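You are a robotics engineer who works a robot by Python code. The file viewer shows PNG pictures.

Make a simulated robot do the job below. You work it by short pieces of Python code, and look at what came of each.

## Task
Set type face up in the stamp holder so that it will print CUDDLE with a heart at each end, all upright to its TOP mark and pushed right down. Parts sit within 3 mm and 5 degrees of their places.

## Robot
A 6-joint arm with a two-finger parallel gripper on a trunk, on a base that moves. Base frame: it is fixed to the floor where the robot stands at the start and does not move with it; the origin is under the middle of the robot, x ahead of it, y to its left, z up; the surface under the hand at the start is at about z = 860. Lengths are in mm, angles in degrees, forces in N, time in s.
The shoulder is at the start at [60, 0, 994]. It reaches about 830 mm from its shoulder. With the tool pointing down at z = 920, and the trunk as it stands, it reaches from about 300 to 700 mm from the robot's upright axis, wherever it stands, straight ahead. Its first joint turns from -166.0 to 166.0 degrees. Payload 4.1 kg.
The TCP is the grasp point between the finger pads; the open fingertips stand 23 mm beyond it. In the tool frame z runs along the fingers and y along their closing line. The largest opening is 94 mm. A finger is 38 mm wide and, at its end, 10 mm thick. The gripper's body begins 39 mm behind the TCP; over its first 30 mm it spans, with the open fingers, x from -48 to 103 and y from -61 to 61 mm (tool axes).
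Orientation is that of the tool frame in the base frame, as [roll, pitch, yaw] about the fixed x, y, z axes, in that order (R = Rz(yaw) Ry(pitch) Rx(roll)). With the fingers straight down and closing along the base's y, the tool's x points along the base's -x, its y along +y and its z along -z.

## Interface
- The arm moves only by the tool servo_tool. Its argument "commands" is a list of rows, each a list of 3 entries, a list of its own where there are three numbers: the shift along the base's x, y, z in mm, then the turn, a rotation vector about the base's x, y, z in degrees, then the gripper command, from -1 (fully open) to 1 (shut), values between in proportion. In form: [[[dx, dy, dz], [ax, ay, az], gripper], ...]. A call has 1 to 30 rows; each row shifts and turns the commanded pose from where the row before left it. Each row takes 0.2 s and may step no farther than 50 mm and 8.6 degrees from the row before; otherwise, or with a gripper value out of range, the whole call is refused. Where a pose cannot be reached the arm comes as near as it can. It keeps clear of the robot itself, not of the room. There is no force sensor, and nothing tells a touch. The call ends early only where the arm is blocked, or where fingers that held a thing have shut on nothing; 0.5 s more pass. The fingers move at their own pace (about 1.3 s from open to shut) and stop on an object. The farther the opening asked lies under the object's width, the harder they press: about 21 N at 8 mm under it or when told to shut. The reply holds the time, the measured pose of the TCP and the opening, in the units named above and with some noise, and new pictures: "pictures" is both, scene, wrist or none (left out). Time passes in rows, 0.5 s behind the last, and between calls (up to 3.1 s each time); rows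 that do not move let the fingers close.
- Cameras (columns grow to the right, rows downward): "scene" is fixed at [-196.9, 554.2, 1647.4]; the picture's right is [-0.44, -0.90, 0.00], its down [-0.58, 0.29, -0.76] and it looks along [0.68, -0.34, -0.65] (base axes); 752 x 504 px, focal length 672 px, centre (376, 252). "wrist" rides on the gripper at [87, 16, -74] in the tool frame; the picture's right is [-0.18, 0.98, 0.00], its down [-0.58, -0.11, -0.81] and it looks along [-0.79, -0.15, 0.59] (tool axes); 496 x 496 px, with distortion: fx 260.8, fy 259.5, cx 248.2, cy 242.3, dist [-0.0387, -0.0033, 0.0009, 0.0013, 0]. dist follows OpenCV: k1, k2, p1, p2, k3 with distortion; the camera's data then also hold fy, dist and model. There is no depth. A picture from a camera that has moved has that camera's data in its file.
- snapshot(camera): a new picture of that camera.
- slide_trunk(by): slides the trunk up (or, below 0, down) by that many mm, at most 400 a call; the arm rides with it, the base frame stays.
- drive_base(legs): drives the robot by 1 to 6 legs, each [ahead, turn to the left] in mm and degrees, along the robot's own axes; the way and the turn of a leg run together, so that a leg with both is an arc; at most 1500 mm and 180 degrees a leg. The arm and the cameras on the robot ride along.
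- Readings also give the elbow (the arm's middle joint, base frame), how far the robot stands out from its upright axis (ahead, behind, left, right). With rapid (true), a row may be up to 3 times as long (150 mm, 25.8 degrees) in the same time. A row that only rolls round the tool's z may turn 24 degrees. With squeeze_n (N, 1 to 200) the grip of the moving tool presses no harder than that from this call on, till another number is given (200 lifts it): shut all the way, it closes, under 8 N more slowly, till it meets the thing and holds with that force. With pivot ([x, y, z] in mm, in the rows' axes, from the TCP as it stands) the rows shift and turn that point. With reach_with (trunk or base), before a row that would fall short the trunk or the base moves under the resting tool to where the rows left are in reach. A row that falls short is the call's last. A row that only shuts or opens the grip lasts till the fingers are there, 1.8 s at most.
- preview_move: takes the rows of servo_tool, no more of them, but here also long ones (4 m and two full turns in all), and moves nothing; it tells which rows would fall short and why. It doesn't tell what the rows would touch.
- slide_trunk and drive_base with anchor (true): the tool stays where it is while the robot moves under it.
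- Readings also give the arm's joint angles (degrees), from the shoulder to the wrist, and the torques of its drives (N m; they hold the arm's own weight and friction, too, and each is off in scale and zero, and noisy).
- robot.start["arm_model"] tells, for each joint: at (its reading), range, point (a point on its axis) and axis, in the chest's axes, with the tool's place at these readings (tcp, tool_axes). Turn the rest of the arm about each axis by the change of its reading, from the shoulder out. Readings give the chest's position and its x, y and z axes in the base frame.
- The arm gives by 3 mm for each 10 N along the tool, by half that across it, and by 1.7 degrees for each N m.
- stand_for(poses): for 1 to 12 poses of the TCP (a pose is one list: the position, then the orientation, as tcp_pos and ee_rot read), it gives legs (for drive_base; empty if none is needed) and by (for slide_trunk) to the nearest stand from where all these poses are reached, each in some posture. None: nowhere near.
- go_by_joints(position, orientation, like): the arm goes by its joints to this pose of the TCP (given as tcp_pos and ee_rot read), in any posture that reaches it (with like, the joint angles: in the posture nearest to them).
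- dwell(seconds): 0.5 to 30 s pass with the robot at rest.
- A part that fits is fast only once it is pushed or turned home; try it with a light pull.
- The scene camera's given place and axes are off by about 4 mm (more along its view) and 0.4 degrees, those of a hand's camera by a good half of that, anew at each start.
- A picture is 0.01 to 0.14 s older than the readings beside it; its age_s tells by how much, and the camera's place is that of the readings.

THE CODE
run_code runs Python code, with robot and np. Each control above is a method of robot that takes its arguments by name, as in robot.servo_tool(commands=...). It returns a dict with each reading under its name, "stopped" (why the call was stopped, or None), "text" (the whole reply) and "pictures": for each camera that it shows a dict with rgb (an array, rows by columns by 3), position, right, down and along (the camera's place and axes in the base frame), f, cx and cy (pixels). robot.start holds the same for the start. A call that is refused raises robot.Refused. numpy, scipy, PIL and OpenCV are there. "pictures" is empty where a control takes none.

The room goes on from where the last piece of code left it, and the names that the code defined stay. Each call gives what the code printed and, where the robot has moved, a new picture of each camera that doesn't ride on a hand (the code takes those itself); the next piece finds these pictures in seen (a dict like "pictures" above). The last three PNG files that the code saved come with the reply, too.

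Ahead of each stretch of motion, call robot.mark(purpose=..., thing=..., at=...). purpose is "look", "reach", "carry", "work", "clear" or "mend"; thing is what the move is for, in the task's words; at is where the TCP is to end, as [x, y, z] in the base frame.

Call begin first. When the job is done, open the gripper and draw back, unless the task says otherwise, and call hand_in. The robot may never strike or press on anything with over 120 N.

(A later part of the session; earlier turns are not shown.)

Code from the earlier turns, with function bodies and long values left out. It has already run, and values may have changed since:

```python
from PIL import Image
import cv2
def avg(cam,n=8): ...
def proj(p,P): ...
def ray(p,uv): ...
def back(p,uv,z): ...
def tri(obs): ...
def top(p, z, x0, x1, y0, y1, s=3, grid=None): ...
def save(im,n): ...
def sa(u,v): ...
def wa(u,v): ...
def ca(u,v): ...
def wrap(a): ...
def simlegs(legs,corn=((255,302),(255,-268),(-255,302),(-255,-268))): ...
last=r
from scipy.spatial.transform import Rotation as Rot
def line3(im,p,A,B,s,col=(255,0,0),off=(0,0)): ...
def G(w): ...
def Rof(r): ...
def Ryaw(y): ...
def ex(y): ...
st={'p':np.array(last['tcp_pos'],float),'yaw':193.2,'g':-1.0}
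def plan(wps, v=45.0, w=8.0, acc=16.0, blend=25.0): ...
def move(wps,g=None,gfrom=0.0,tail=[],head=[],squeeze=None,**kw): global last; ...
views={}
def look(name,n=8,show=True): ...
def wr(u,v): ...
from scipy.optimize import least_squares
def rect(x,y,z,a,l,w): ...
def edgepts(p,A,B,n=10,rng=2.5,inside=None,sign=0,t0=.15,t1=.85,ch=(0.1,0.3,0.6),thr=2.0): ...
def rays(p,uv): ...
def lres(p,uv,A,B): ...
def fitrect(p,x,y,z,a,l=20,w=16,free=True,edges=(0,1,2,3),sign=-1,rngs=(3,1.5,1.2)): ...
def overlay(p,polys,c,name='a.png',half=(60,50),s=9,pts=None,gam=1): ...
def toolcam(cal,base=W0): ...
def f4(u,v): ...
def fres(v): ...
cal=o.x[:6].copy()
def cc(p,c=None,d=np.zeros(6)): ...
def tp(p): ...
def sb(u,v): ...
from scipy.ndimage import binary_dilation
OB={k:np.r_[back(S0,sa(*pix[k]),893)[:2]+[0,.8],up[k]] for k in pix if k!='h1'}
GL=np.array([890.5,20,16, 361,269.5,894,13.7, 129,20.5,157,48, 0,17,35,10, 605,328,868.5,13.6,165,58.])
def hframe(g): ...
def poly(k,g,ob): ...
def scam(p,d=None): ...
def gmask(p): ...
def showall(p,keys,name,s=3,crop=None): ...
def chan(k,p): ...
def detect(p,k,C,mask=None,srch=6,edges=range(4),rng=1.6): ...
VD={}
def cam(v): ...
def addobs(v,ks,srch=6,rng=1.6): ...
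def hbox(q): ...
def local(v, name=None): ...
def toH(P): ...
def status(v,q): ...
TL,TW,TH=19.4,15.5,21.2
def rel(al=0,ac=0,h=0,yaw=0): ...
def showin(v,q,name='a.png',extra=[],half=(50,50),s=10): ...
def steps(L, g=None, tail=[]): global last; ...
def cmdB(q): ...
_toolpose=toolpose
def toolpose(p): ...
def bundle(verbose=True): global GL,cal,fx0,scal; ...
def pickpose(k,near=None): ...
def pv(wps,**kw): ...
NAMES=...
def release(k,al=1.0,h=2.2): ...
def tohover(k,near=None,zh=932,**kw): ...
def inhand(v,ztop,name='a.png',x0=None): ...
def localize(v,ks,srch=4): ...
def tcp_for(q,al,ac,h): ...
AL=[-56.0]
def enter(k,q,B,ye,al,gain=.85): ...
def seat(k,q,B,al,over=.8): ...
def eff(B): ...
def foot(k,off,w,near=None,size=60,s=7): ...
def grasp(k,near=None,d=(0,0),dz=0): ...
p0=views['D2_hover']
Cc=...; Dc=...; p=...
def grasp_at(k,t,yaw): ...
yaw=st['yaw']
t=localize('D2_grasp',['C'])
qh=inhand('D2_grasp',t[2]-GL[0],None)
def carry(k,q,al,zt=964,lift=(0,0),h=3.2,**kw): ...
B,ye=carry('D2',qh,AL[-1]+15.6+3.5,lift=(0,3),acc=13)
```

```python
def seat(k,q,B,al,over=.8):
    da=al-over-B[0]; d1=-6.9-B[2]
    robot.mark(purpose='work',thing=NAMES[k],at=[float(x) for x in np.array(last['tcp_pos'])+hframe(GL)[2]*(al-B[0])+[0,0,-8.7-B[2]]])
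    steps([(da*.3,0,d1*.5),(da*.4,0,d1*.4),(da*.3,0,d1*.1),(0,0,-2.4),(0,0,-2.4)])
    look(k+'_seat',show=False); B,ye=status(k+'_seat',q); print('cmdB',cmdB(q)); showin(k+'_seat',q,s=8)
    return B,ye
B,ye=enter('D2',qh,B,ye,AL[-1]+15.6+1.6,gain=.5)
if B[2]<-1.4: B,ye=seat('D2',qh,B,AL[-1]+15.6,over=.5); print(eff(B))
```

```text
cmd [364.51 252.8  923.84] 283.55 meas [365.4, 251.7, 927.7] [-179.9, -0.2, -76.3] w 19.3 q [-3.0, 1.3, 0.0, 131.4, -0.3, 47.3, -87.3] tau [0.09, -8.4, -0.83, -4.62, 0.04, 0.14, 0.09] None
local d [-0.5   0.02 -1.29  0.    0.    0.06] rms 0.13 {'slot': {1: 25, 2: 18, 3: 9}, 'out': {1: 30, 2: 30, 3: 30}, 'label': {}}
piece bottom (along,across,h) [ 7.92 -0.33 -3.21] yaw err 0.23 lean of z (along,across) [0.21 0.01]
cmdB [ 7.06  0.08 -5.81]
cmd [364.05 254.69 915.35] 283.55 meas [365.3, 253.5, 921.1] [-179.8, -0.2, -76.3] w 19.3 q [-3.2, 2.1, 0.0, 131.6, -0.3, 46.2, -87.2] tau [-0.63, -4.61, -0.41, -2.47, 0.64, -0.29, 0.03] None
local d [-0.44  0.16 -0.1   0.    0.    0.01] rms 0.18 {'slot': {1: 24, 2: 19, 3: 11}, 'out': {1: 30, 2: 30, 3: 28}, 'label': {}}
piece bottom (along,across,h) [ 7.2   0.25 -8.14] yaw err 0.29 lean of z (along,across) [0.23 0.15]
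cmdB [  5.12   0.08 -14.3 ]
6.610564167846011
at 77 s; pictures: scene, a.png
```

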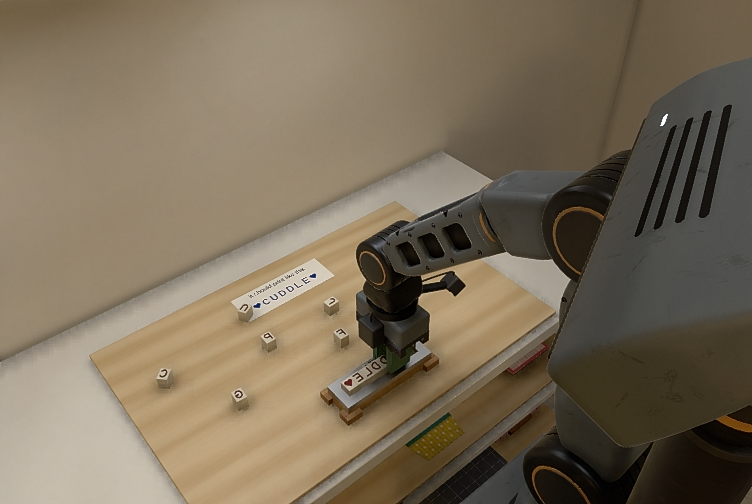

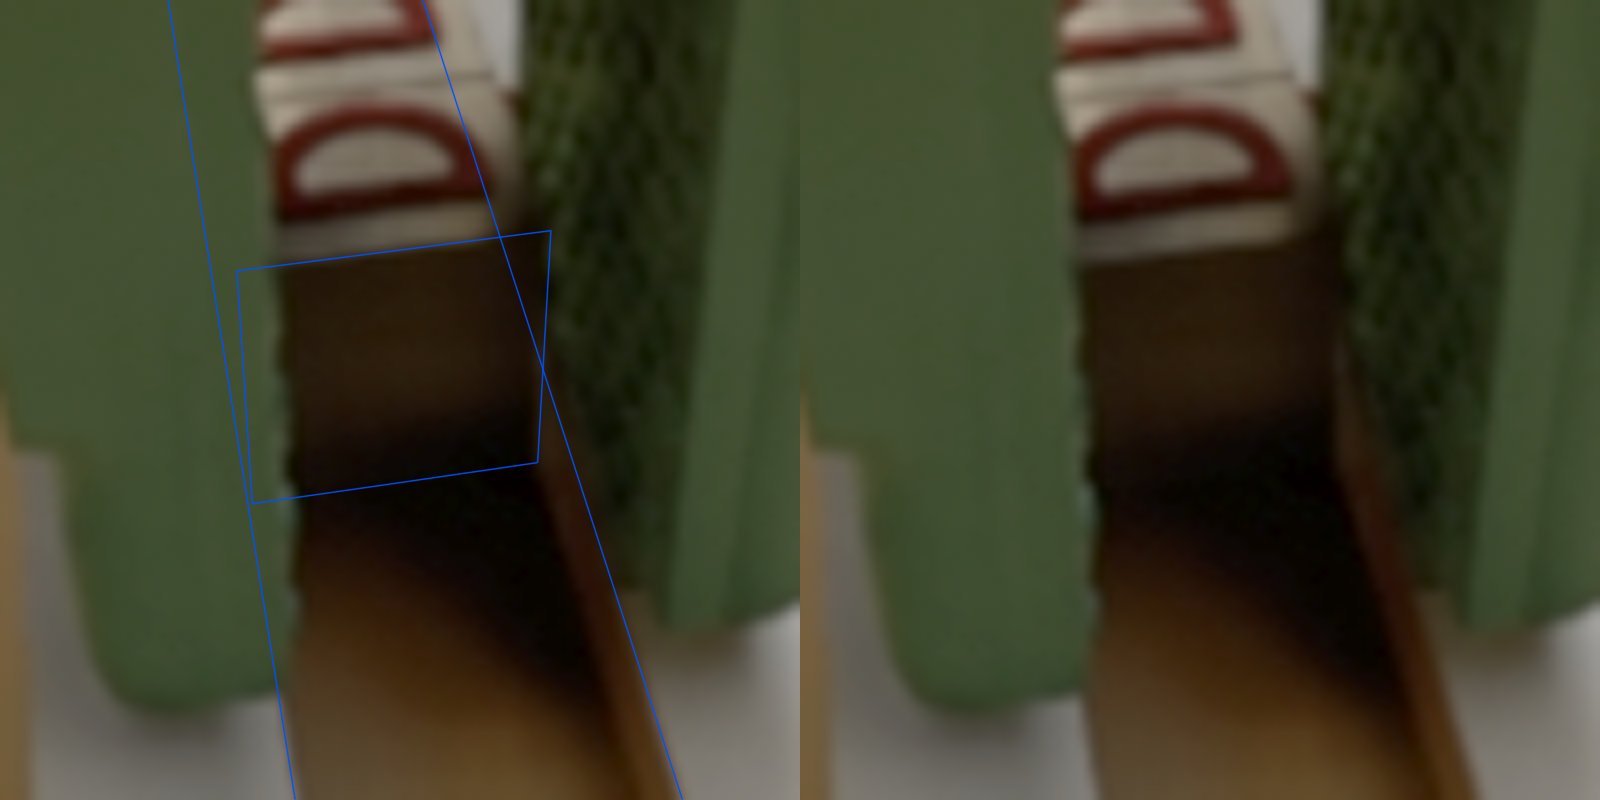

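```python
AL.append(eff(B)); print(AL)
OFF=13.0
oU=OB['U']; yawU=oU[2]+90; tU=np.array([oU[0],oU[1],0])-OFF*ex(yawU)
release('D2',.8,4.2)
robot.mark(purpose='reach',thing='U type',at=[float(tU[0]),float(tU[1]),904])
move([[*st['p'][:2],958,st['yaw']],[tU[0],tU[1],952,yawU],[tU[0],tU[1],930,yawU]],blend=18,acc=14)
p=look('U_hover'); print(tp(p)); p=cc(p)
T=poly('U',GL,OB); overlay(p,[T,T-[0,0,TH]],T.mean(0)-[0,0,10],gam=.7);
```

```text
[-56.0, np.float64(-39.85471078017618), np.float64(-24.890937227462658), np.float64(-9.123303781715624), np.float64(6.610564167846011)]
cmd [364.24 253.91 919.55] 283.55 meas [363.8, 254.5, 921.5] [-179.8, -0.1, -76.2] w 35.8 q [-3.4, 2.0, 0.0, 131.7, -0.2, 46.2, -87.0] tau [0.89, -8.36, -0.39, -4.72, 0.08, 0.1, -0.01] None
12 rows cmd [579.33 418.32 930.  ] 224.18 meas [579.5, 417.6, 933.9] [179.9, -0.3, -135.7] w 35.8 q [-12.8, 45.5, 0.0, 63.6, 0.0, 71.1, -18.3] tau [0.26, -20.74, -0.51, -5.71, -0.01, 0.07, -0.02]
(array([580.04, 417.98, 933.63]), array([179.89,  -0.25, 224.25]))
at 81 s; pictures: scene, w.png, a.png
```

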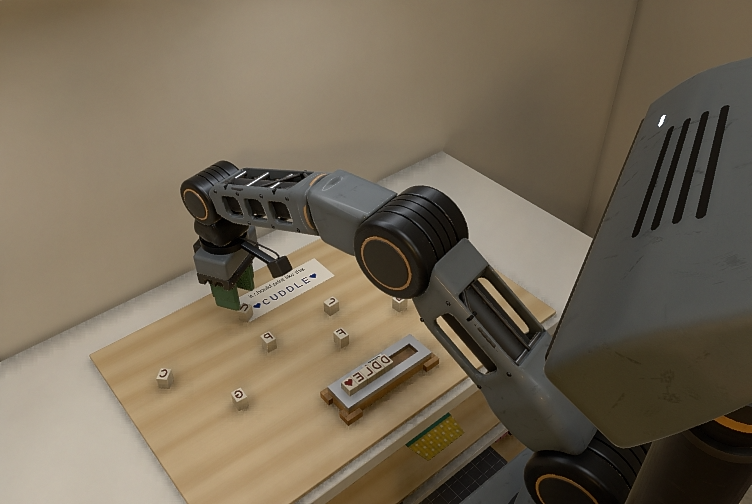

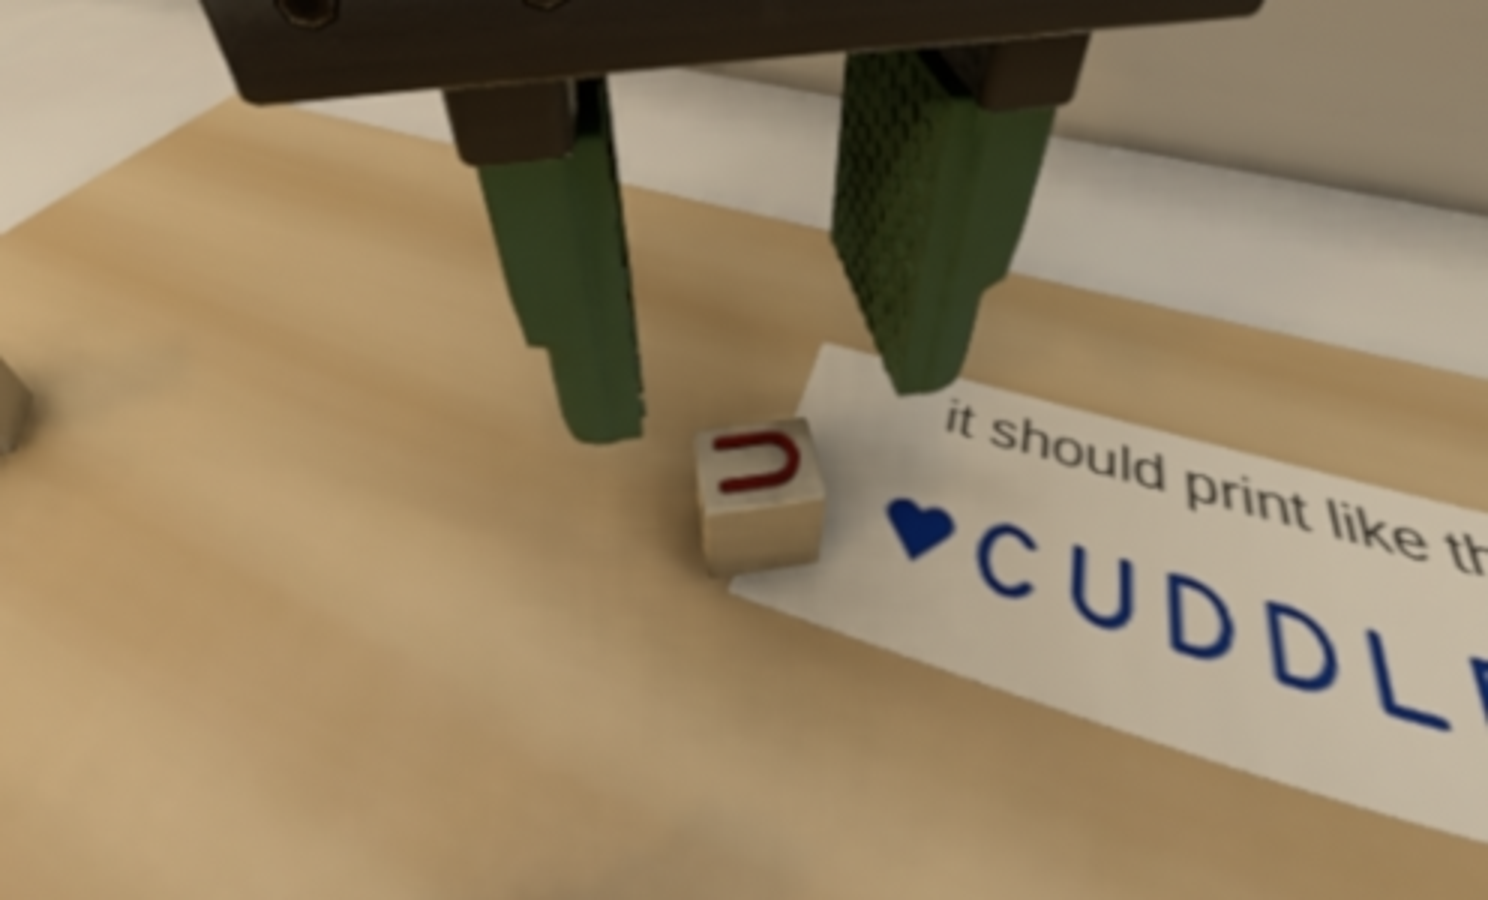

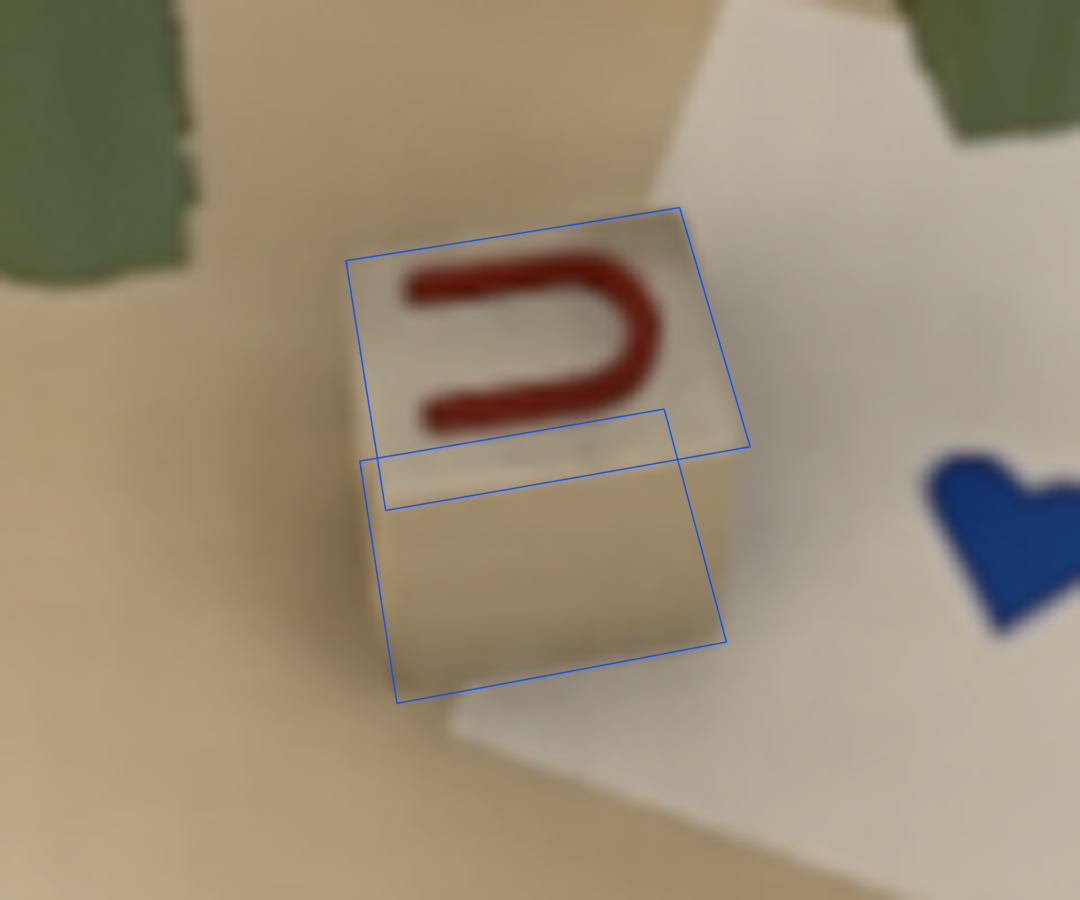

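```python
FLIP=True
def gmask(p):
    m=np.zeros(p['rgb'].shape[:2],np.uint8); k=toolcam(cal); w=p['r']['gripper_width']
    boxes=[((-19.5,19.5),(s*(w/2-.5),s*(w/2+12)),(-40,23.5)) for s in(1,-1)]+[((-19.5,19.5),(s*w/2,s*(w/2+15)),(-40,5)) for s in(1,-1)]
    if w<21: boxes.append(((4.5,23) if FLIP else (-23,-4.5),(-10.5,10.5),(11,38)))
    for bx in boxes:
        P=np.array([[x,y,z] for x in bx[0] for y in bx[1] for z in bx[2]]); cv2.fillConvexPoly(m,cv2.convexHull(proj(k,P).round().astype(np.int32)),1)
    m[262:]=1
    if FLIP:
        c,u,v=hframe(GL); k=cc(p)
        for a in np.arange(-64,AL[-1]+8,2.):
            P=np.array([c+v*(a+x)+u*y+[0,0,z] for x in(0,2) for y in(-10.3,10.3) for z in(0,13)]); d=P-k['position']
            if (d@k['along']/np.linalg.norm(d,axis=1)).min()>.5: cv2.fillConvexPoly(m,cv2.convexHull(proj(k,P).round().astype(np.int32)),1)
    return binary_dilation(m,iterations=3)
yaw=yawU-1.2; t=np.array([oU[0],oU[1],0])-12.6*ex(yaw)+[-.3,.4,901.2]
move([[*t,yaw]],v=20,acc=9,tail=[G(9)])
p=look('U_grasp'); print(tp(p))
t=localize('U_grasp',['card']); print(t)
R=toolpose(p)[1]; x0=((np.array([oU[0],oU[1],GL[0]])-t)@R); print(x0)
qh=inhand('U_grasp',t[2]-GL[0],'b.png',x0=x0[0])
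```

```text
5 rows cmd [578.93 418.25 901.2 ] 222.98 meas [581.9, 417.7, 903.5] [179.9, -0.3, -137.2] w 19.1 q [-12.8, 47.5, 0.0, 65.6, 0.0, 67.2, -16.8] tau [0.28, -20.54, -0.57, -5.91, -0.04, 0.09, 0.04]
(array([581.42, 417.87, 903.63]), array([179.9 ,  -0.32, 222.73]))
localize [-0.49 -0.09 -1.35  0.01  0.01 -0.03] 0.13 ['card']
[580.93 417.79 902.28]
[13.74  1.13 11.62]
inhand 13.74271980963846 [14.04  0.   11.54  0.  ] [(10, -0.07), (10, -0.47), (10, 0.56)]
at 83 s; pictures: scene, w.png, b.png
```

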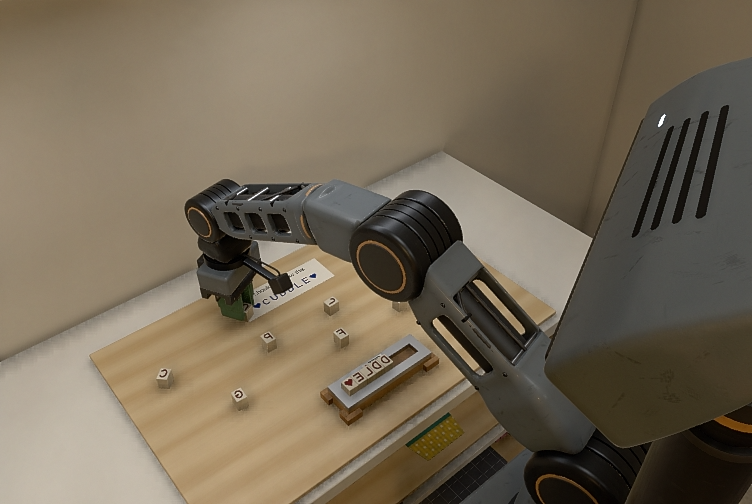

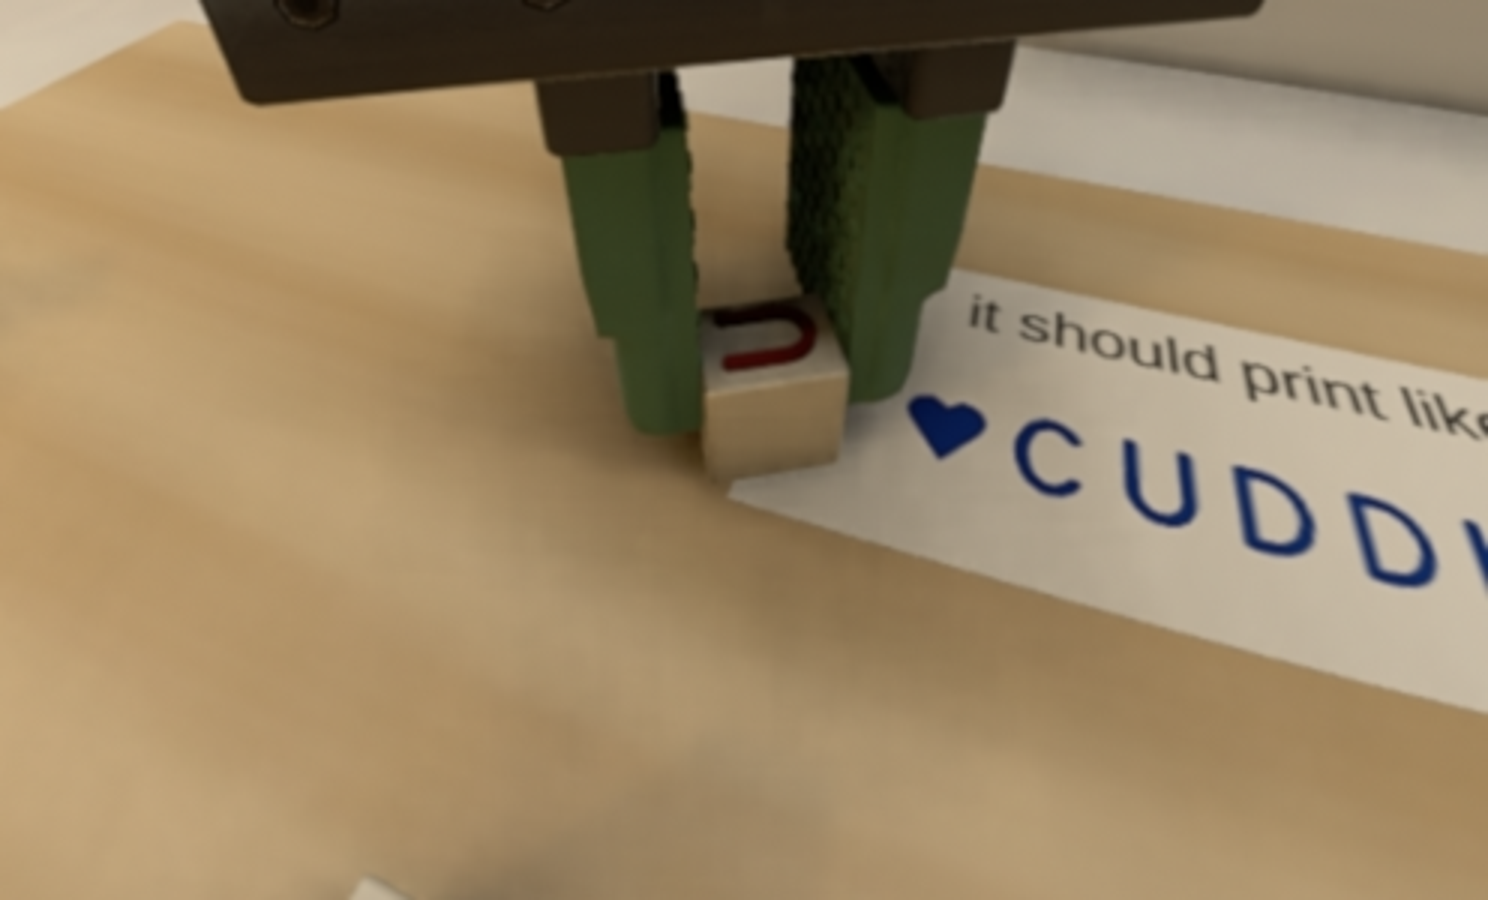

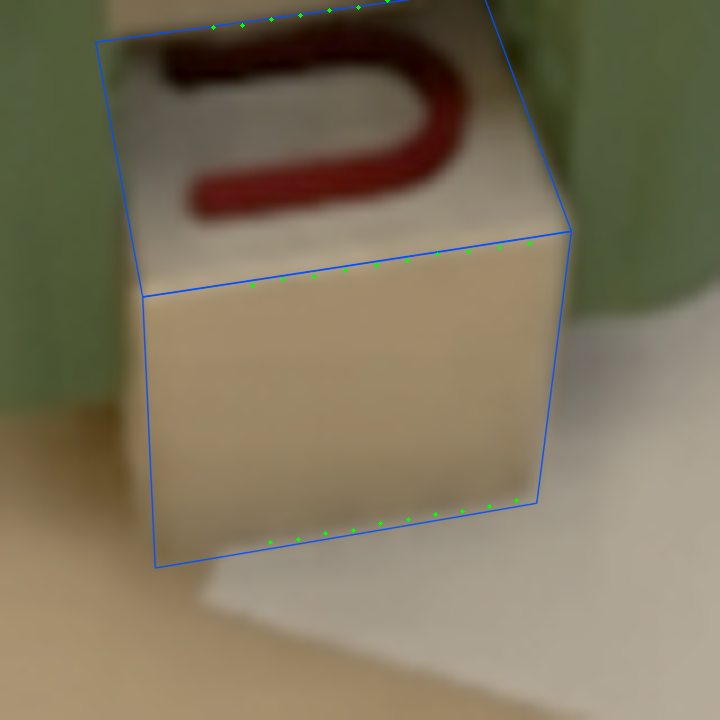

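```python
qh=np.array([13.8,0.12,11.9,0])
def tcp_for(q,al,ac,h):
    c,u,v=hframe(GL); yaw=GL[6]+(90 if FLIP else 270)
    return c+v*(al-1.1)+u*ac+[0,0,h-1.8]-Ryaw(yaw).apply(hbox(q)(0,0,1)),yaw
def local(v,name=None):
    VD.setdefault(v,np.zeros(6)); m=gmask(views[v]); ks=['slot','out','label']
    for s,rng in((4,2),(.5,1.3)):
        p=cam(v); O={k:detect(p,k,poly(k,GL,OB),m,s,rng=rng,edges=(1,2,3) if k!='label' else range(4)) for k in ks}
        def f(d):
            p=cc(views[v],cal,d); r=[d/[.7,.7,.4,.03,.03,.1]*.3]
            for k,E in O.items():
                C=poly(k,GL,OB); r+=[lres(p,E[i],C[i],C[(i+1)%4])-.16*{'slot':-1,'out':1,'label':0}[k] for i in E]
            return np.concatenate(r)
        o=least_squares(f,VD[v],loss='soft_l1',f_scale=.3); VD[v]=o.x
    t,R=toolpose(views[v]); R=Rot.from_rotvec(np.radians(o.x[3:])).as_matrix()@R
    print('local d',o.x,'rms',np.sqrt(np.mean(o.fun**2)).round(2),{k:{i:len(e) for i,e in E.items()} for k,E in O.items()})
    return t+o.x[:3],R
def status(v,q):
    t,R=local(v); b=hbox(q); B=toH(t+R@b(0,0,1)); c,u,vv=hframe(GL)
    yawerr=wrap(np.degrees(np.arctan2(R[:,0]@u,R[:,0]@vv))+(180 if FLIP else 0))
    print('piece bottom (along,across,h)',B,'yaw err',round(yawerr,2),'lean of z (along,across)',np.degrees([R[:,2]@vv,R[:,2]@u]))
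    return B,yawerr
B,ye=carry('U',qh,AL[-1]+15.6+3.5,zt=960,h=3.5,acc=13,w=8.5)
```

```text
19 rows cmd [368.47 235.29 928.96] 103.46 meas [370.0, 235.4, 931.6] [179.9, -0.2, 103.4] w 19.1 q [0.4, 0.7, 0.0, 131.0, 0.3, 48.2, 89.2] tau [0.39, -9.2, -0.81, -4.94, 0.0, 0.01, -0.04]
local d [-0.19 -1.1  -0.46  0.01  0.    0.02] rms 0.17 {'slot': {2: 7}, 'out': {1: 27, 3: 26}, 'label': {0: 8, 1: 25, 2: 6, 3: 30}}
piece bottom (along,across,h) [25.38  0.92  4.42] yaw err -0.03 lean of z (along,across) [-0.19  0.13]
cmdB [24.61 -0.    1.7 ]
at 87 s; pictures: scene, w.png, a.png
```

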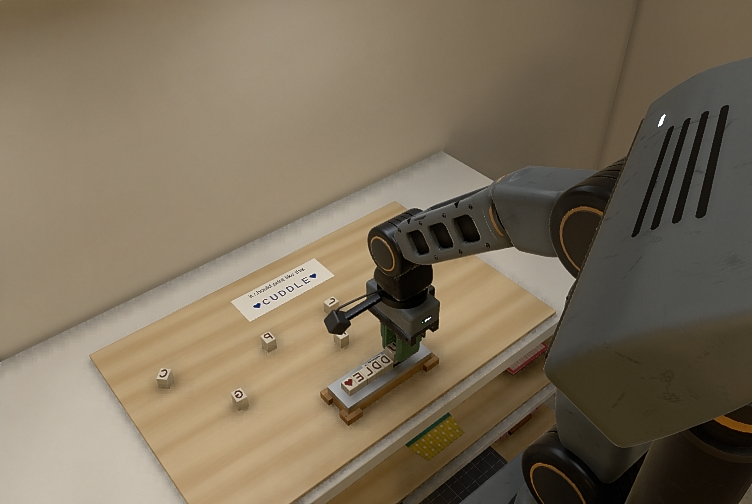

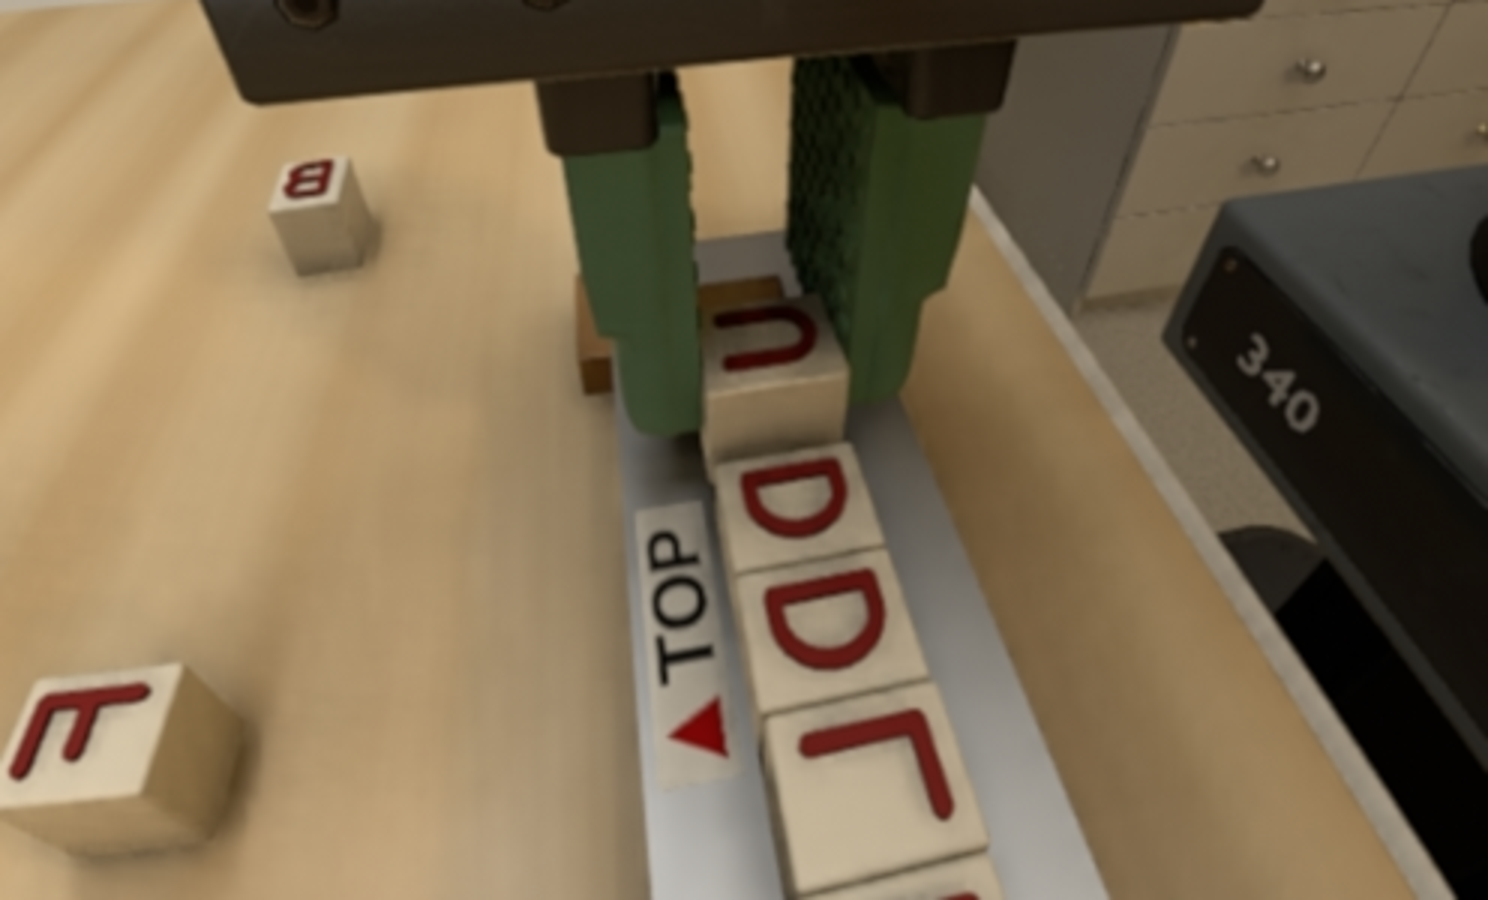

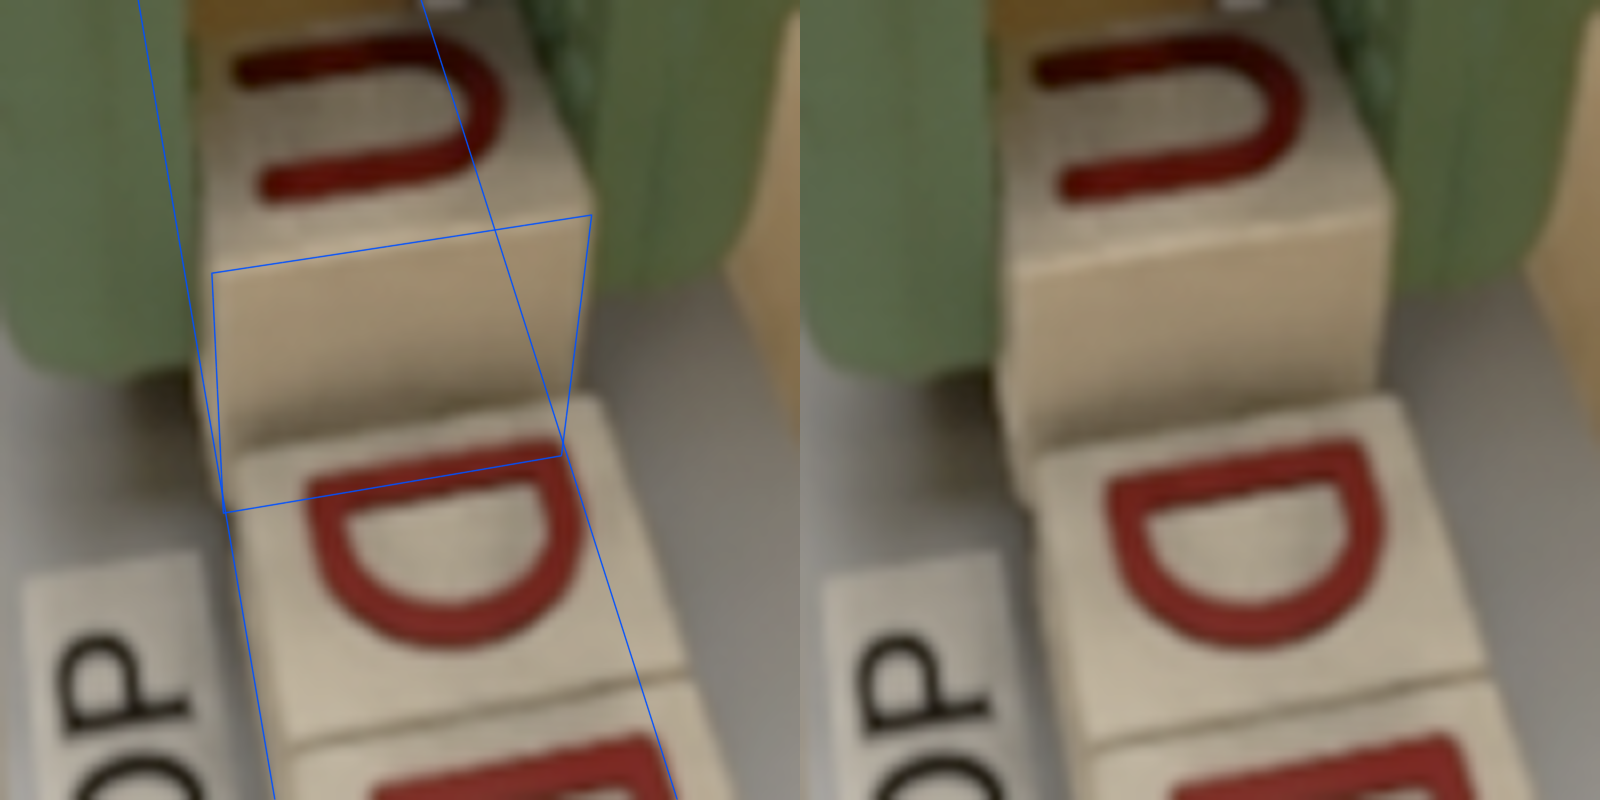

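```python
B,ye=enter('U',qh,B,ye,AL[-1]+15.6+1.8,gain=.9)
if B[2]<-1.4:
    B,ye=seat('U',qh,B,AL[-1]+15.6,over=.4)
    Image.fromarray(views['U_seat']['rgb'][:300]).resize((1488,900),Image.BICUBIC).rotate(180).save('w.png')
```

```text
cmd [367.42 236.45 921.94] 103.48 meas [368.8, 238.4, 925.4] [179.9, -0.2, 103.5] w 19.1 q [0.0, 1.5, 0.0, 131.6, 0.2, 46.8, 89.5] tau [0.63, -8.78, -0.73, -4.93, 0.13, 0.05, 0.04] None
local d [-0.6  -1.4  -0.85  0.01  0.    0.02] rms 0.22 {'slot': {2: 7}, 'out': {1: 29, 3: 21}, 'label': {0: 9, 1: 23, 2: 6, 3: 30}}
piece bottom (along,across,h) [23.22 -0.09 -2.82] yaw err 0.03 lean of z (along,across) [-0.21  0.11]
cmdB [23.24 -0.76 -5.32]
cmd [367.09 237.82 913.06] 103.48 meas [368.9, 237.7, 918.4] [179.8, -0.3, 103.5] w 19.1 q [0.0, 2.3, 0.0, 132.1, 0.4, 45.5, 89.4] tau [0.3, -5.54, -0.48, -3.21, 0.21, -0.14, -0.02] None
local d [-0.88 -0.89 -0.58  0.01  0.   -0.03] rms 0.15 {'slot': {2: 7}, 'out': {1: 30, 3: 16}, 'label': {0: 9, 1: 19, 3: 30}}
piece bottom (along,across,h) [22.66 -0.2  -8.91] yaw err 0.04 lean of z (along,across) [-0.34  0.18]
cmdB [ 21.83  -0.76 -14.2 ]
at 89 s; pictures: scene, a.png, w.png
```

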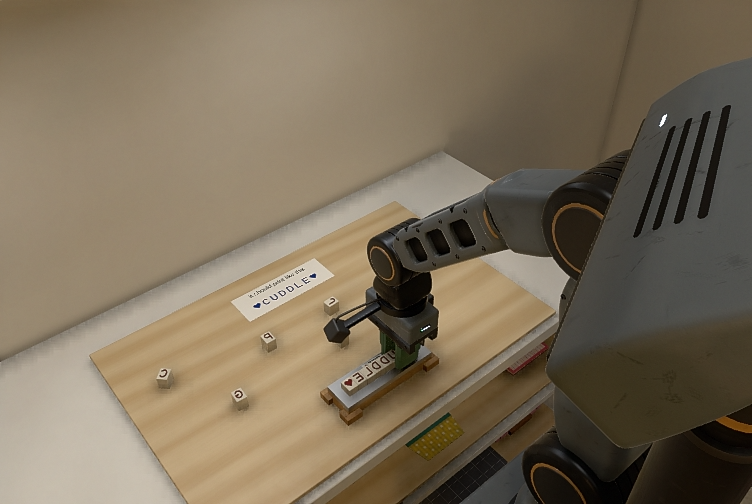

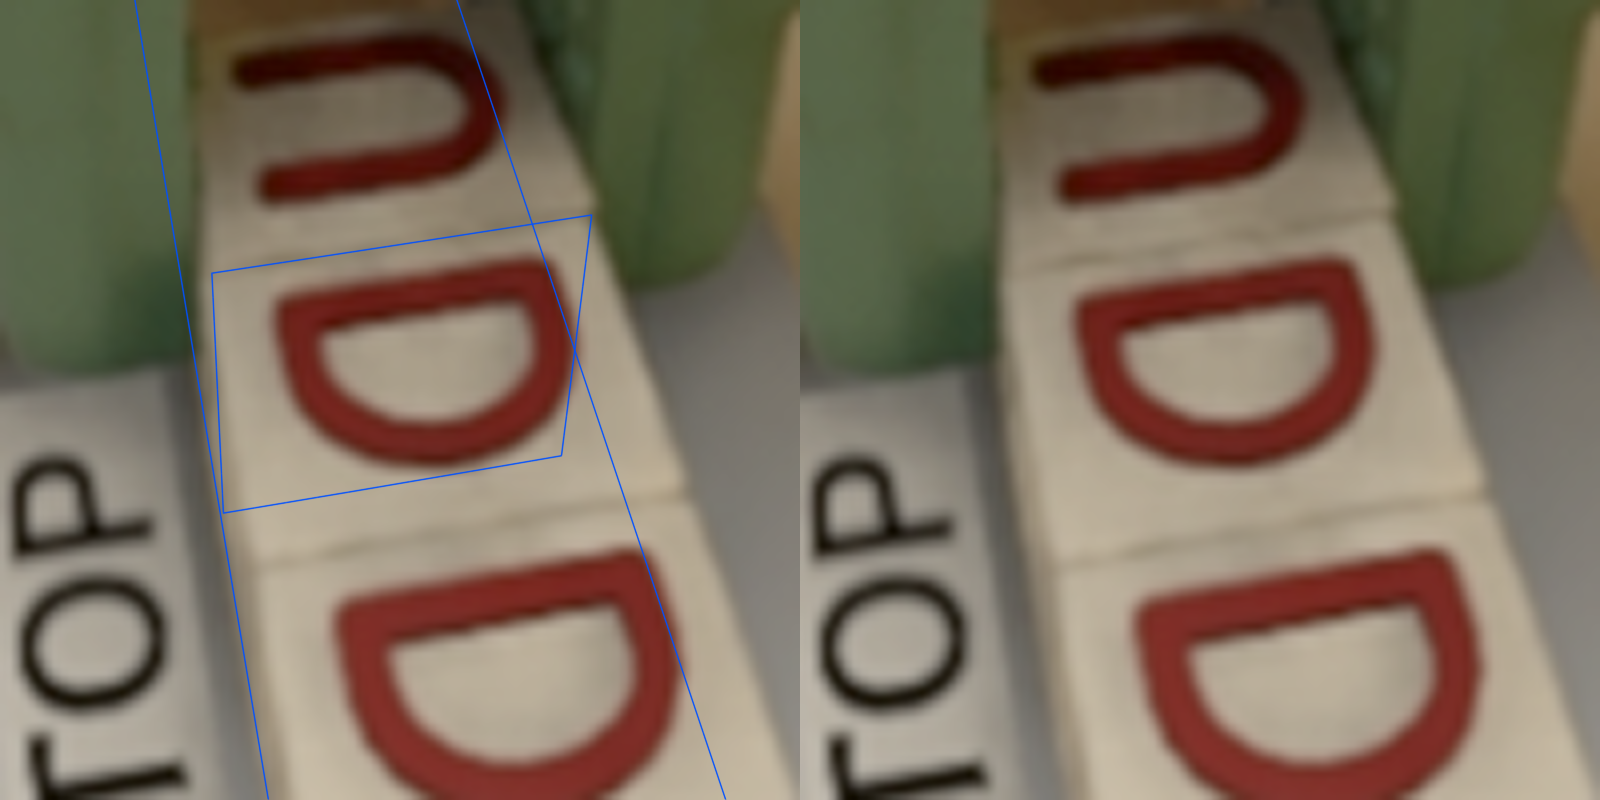

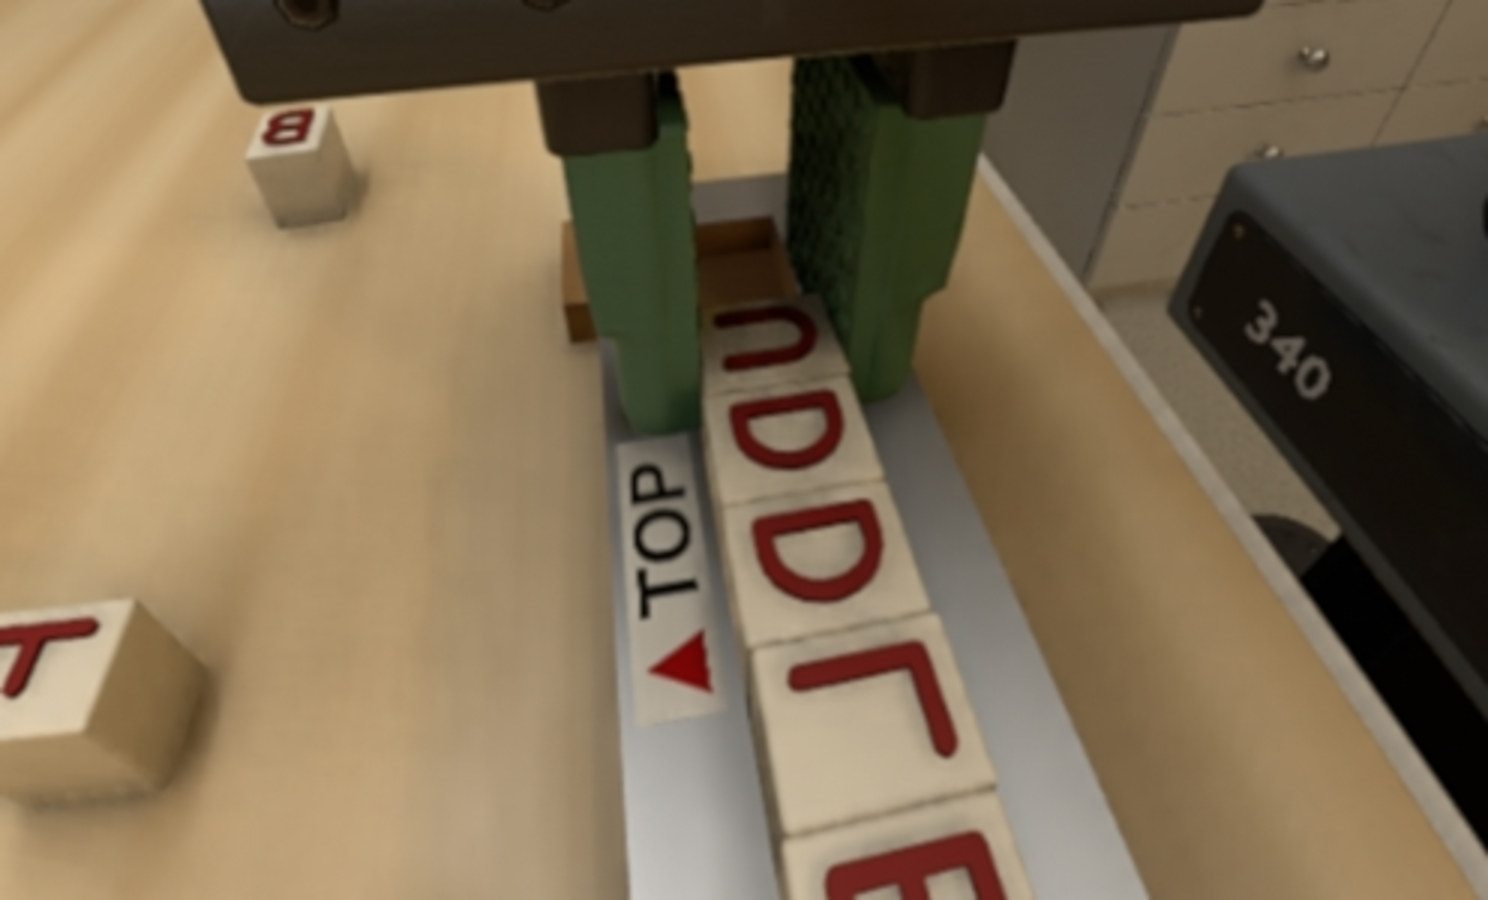

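```python
AL.append(22.4)
release('U',.5,3.4)
FLIP=False; OFF=12.8
tohover('C',zh=930,acc=14,w=8.5)
```

```text
cmd [367.21 237.34 916.46] 103.48 meas [368.8, 237.3, 919.1] [-179.8, -0.1, 103.6] w 35.8 q [-0.3, 2.3, 0.0, 131.9, 0.0, 46.0, 90.0] tau [0.33, -9.13, -0.72, -5.18, 0.02, 0.14, 0.07] None
20 rows cmd [486.98 543.58 930.  ] 237.78 meas [489.2, 544.3, 932.4] [179.8, -0.2, -122.6] w 35.8 q [-28.4, 44.1, 0.0, 66.4, 0.0, 69.7, -15.9] tau [0.64, -20.46, -0.83, -5.88, -0.04, 0.06, 0.1]
(array([489.11, 543.83, 932.23]), array([179.89,  -0.21, 237.46]))
at 95 s; pictures: scene, w.png, a.png
```

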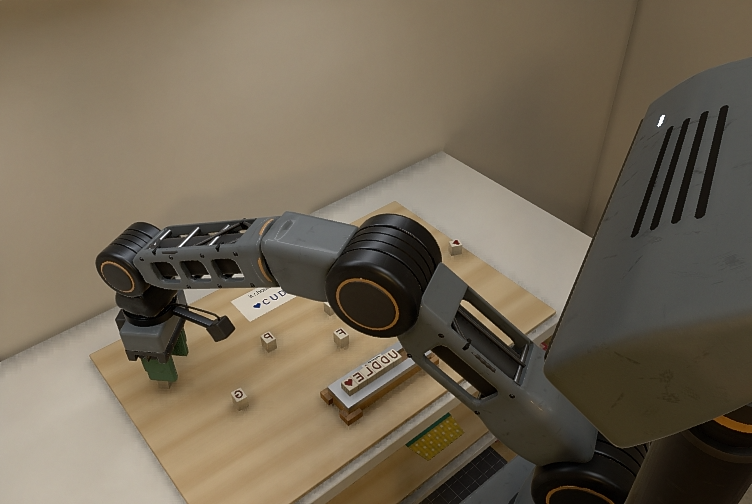

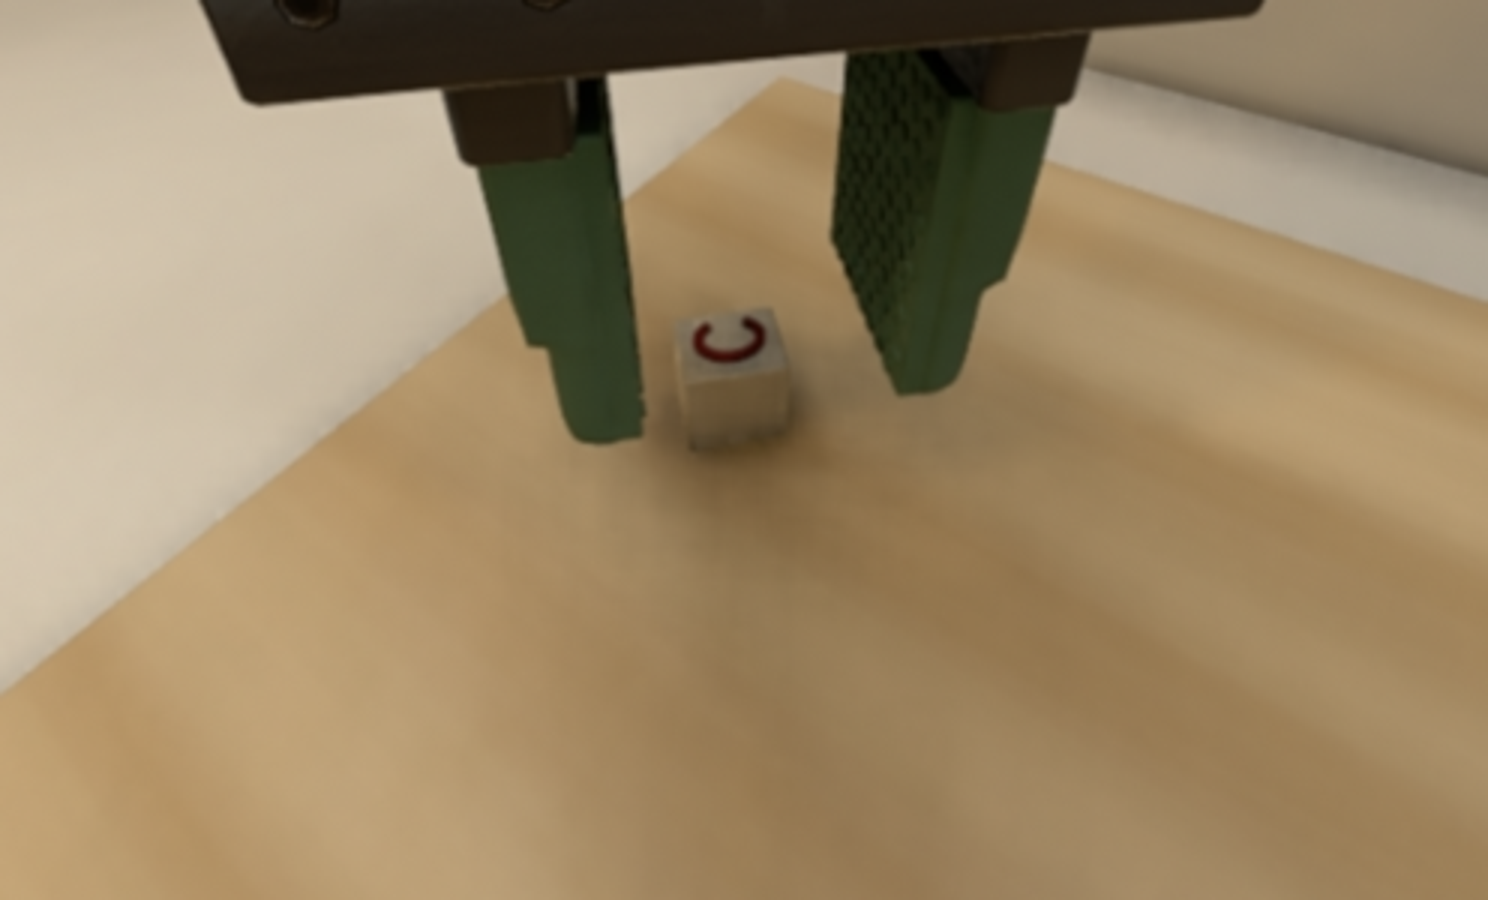

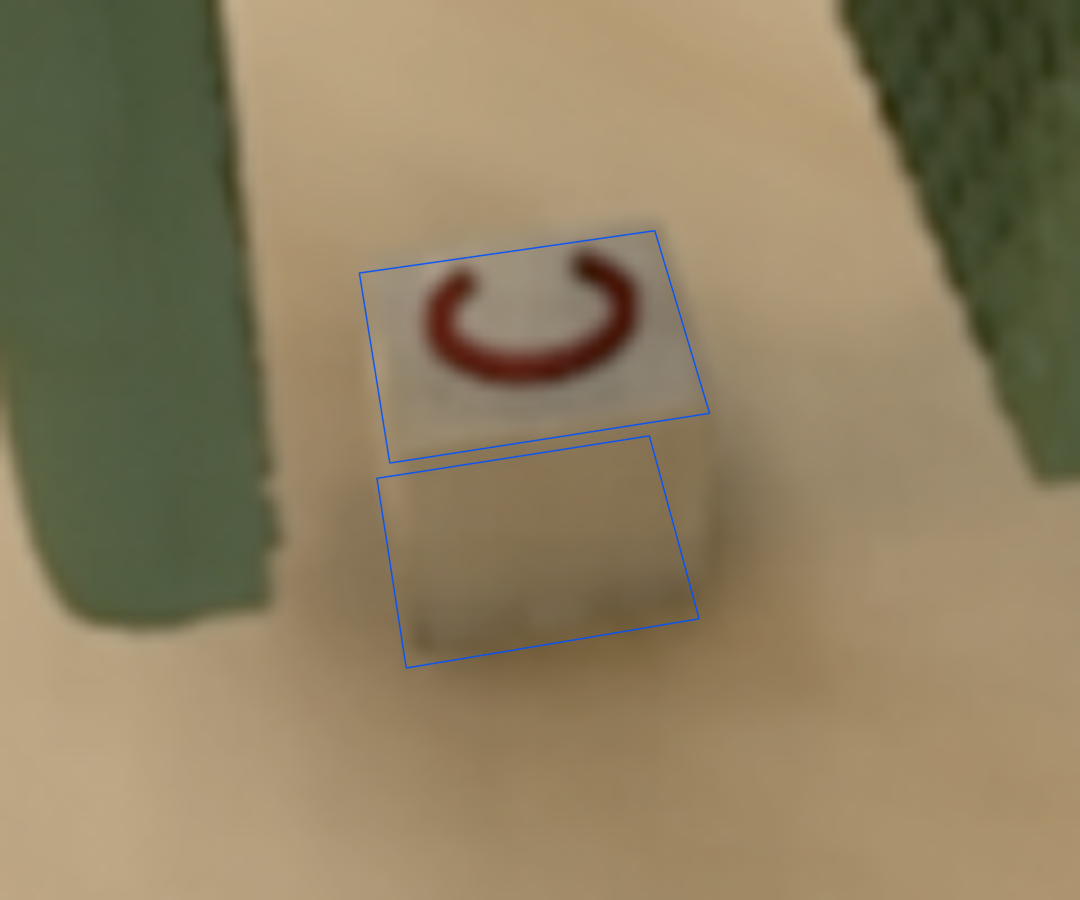

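```python
t=st['p']+[-1.2,-.1,0]; t[2]=902.3
qh=grasp_at('C',t,st['yaw']+.5)
qh=inhand('C_grasp',qh[2]-.6,'b.png')
if 18.3<last['gripper_width']<19.8 and -16<qh[0]<-10.5: B,ye=carry('C',qh,AL[-1]+15.7+3.5,acc=13)
```

```text
5 rows cmd [485.78 543.48 902.3 ] 238.28 meas [486.1, 545.5, 904.8] [179.8, -0.1, -122.0] w 18.8 q [-28.6, 45.6, 0.0, 68.6, 0.0, 65.9, -16.2] tau [0.7, -20.1, -0.57, -6.14, -0.02, 0.12, 0.03]
(array([486.48, 544.68, 904.32]), array([179.84,  -0.13, 237.97]))
inhand -13.099999999999945 [-12.85   0.    13.57   0.  ] [(10, -0.21), (10, 0.34), (8, 0.15)]
inhand -12.399999999999935 [-12.24   0.    12.97   0.  ] [(10, -0.36), (10, 0.28), (8, 0.32)]
13 rows cmd [371.93 221.39 929.74] 283.46 meas [373.0, 221.9, 930.6] [179.7, 0.0, -76.8] w 18.8 q [2.9, 0.9, 0.0, 130.7, 0.0, 48.6, -92.9] tau [0.23, -8.54, -0.68, -5.2, 0.0, 0.16, 0.09]
local d [-0.96 -0.7   0.19  0.   -0.    0.05] rms 0.3 {'slot': {2: 13, 3: 10}, 'out': {1: 16, 2: 30, 3: 7}, 'label': {0: 1}}
piece bottom (along,across,h) [40.7   0.29  3.54] yaw err -0.23 lean of z (along,across) [-0.02 -0.3 ]
cmdB [40.5 -0.   1.4]
at 100 s; pictures: scene, b.png, w.png, a.png
```

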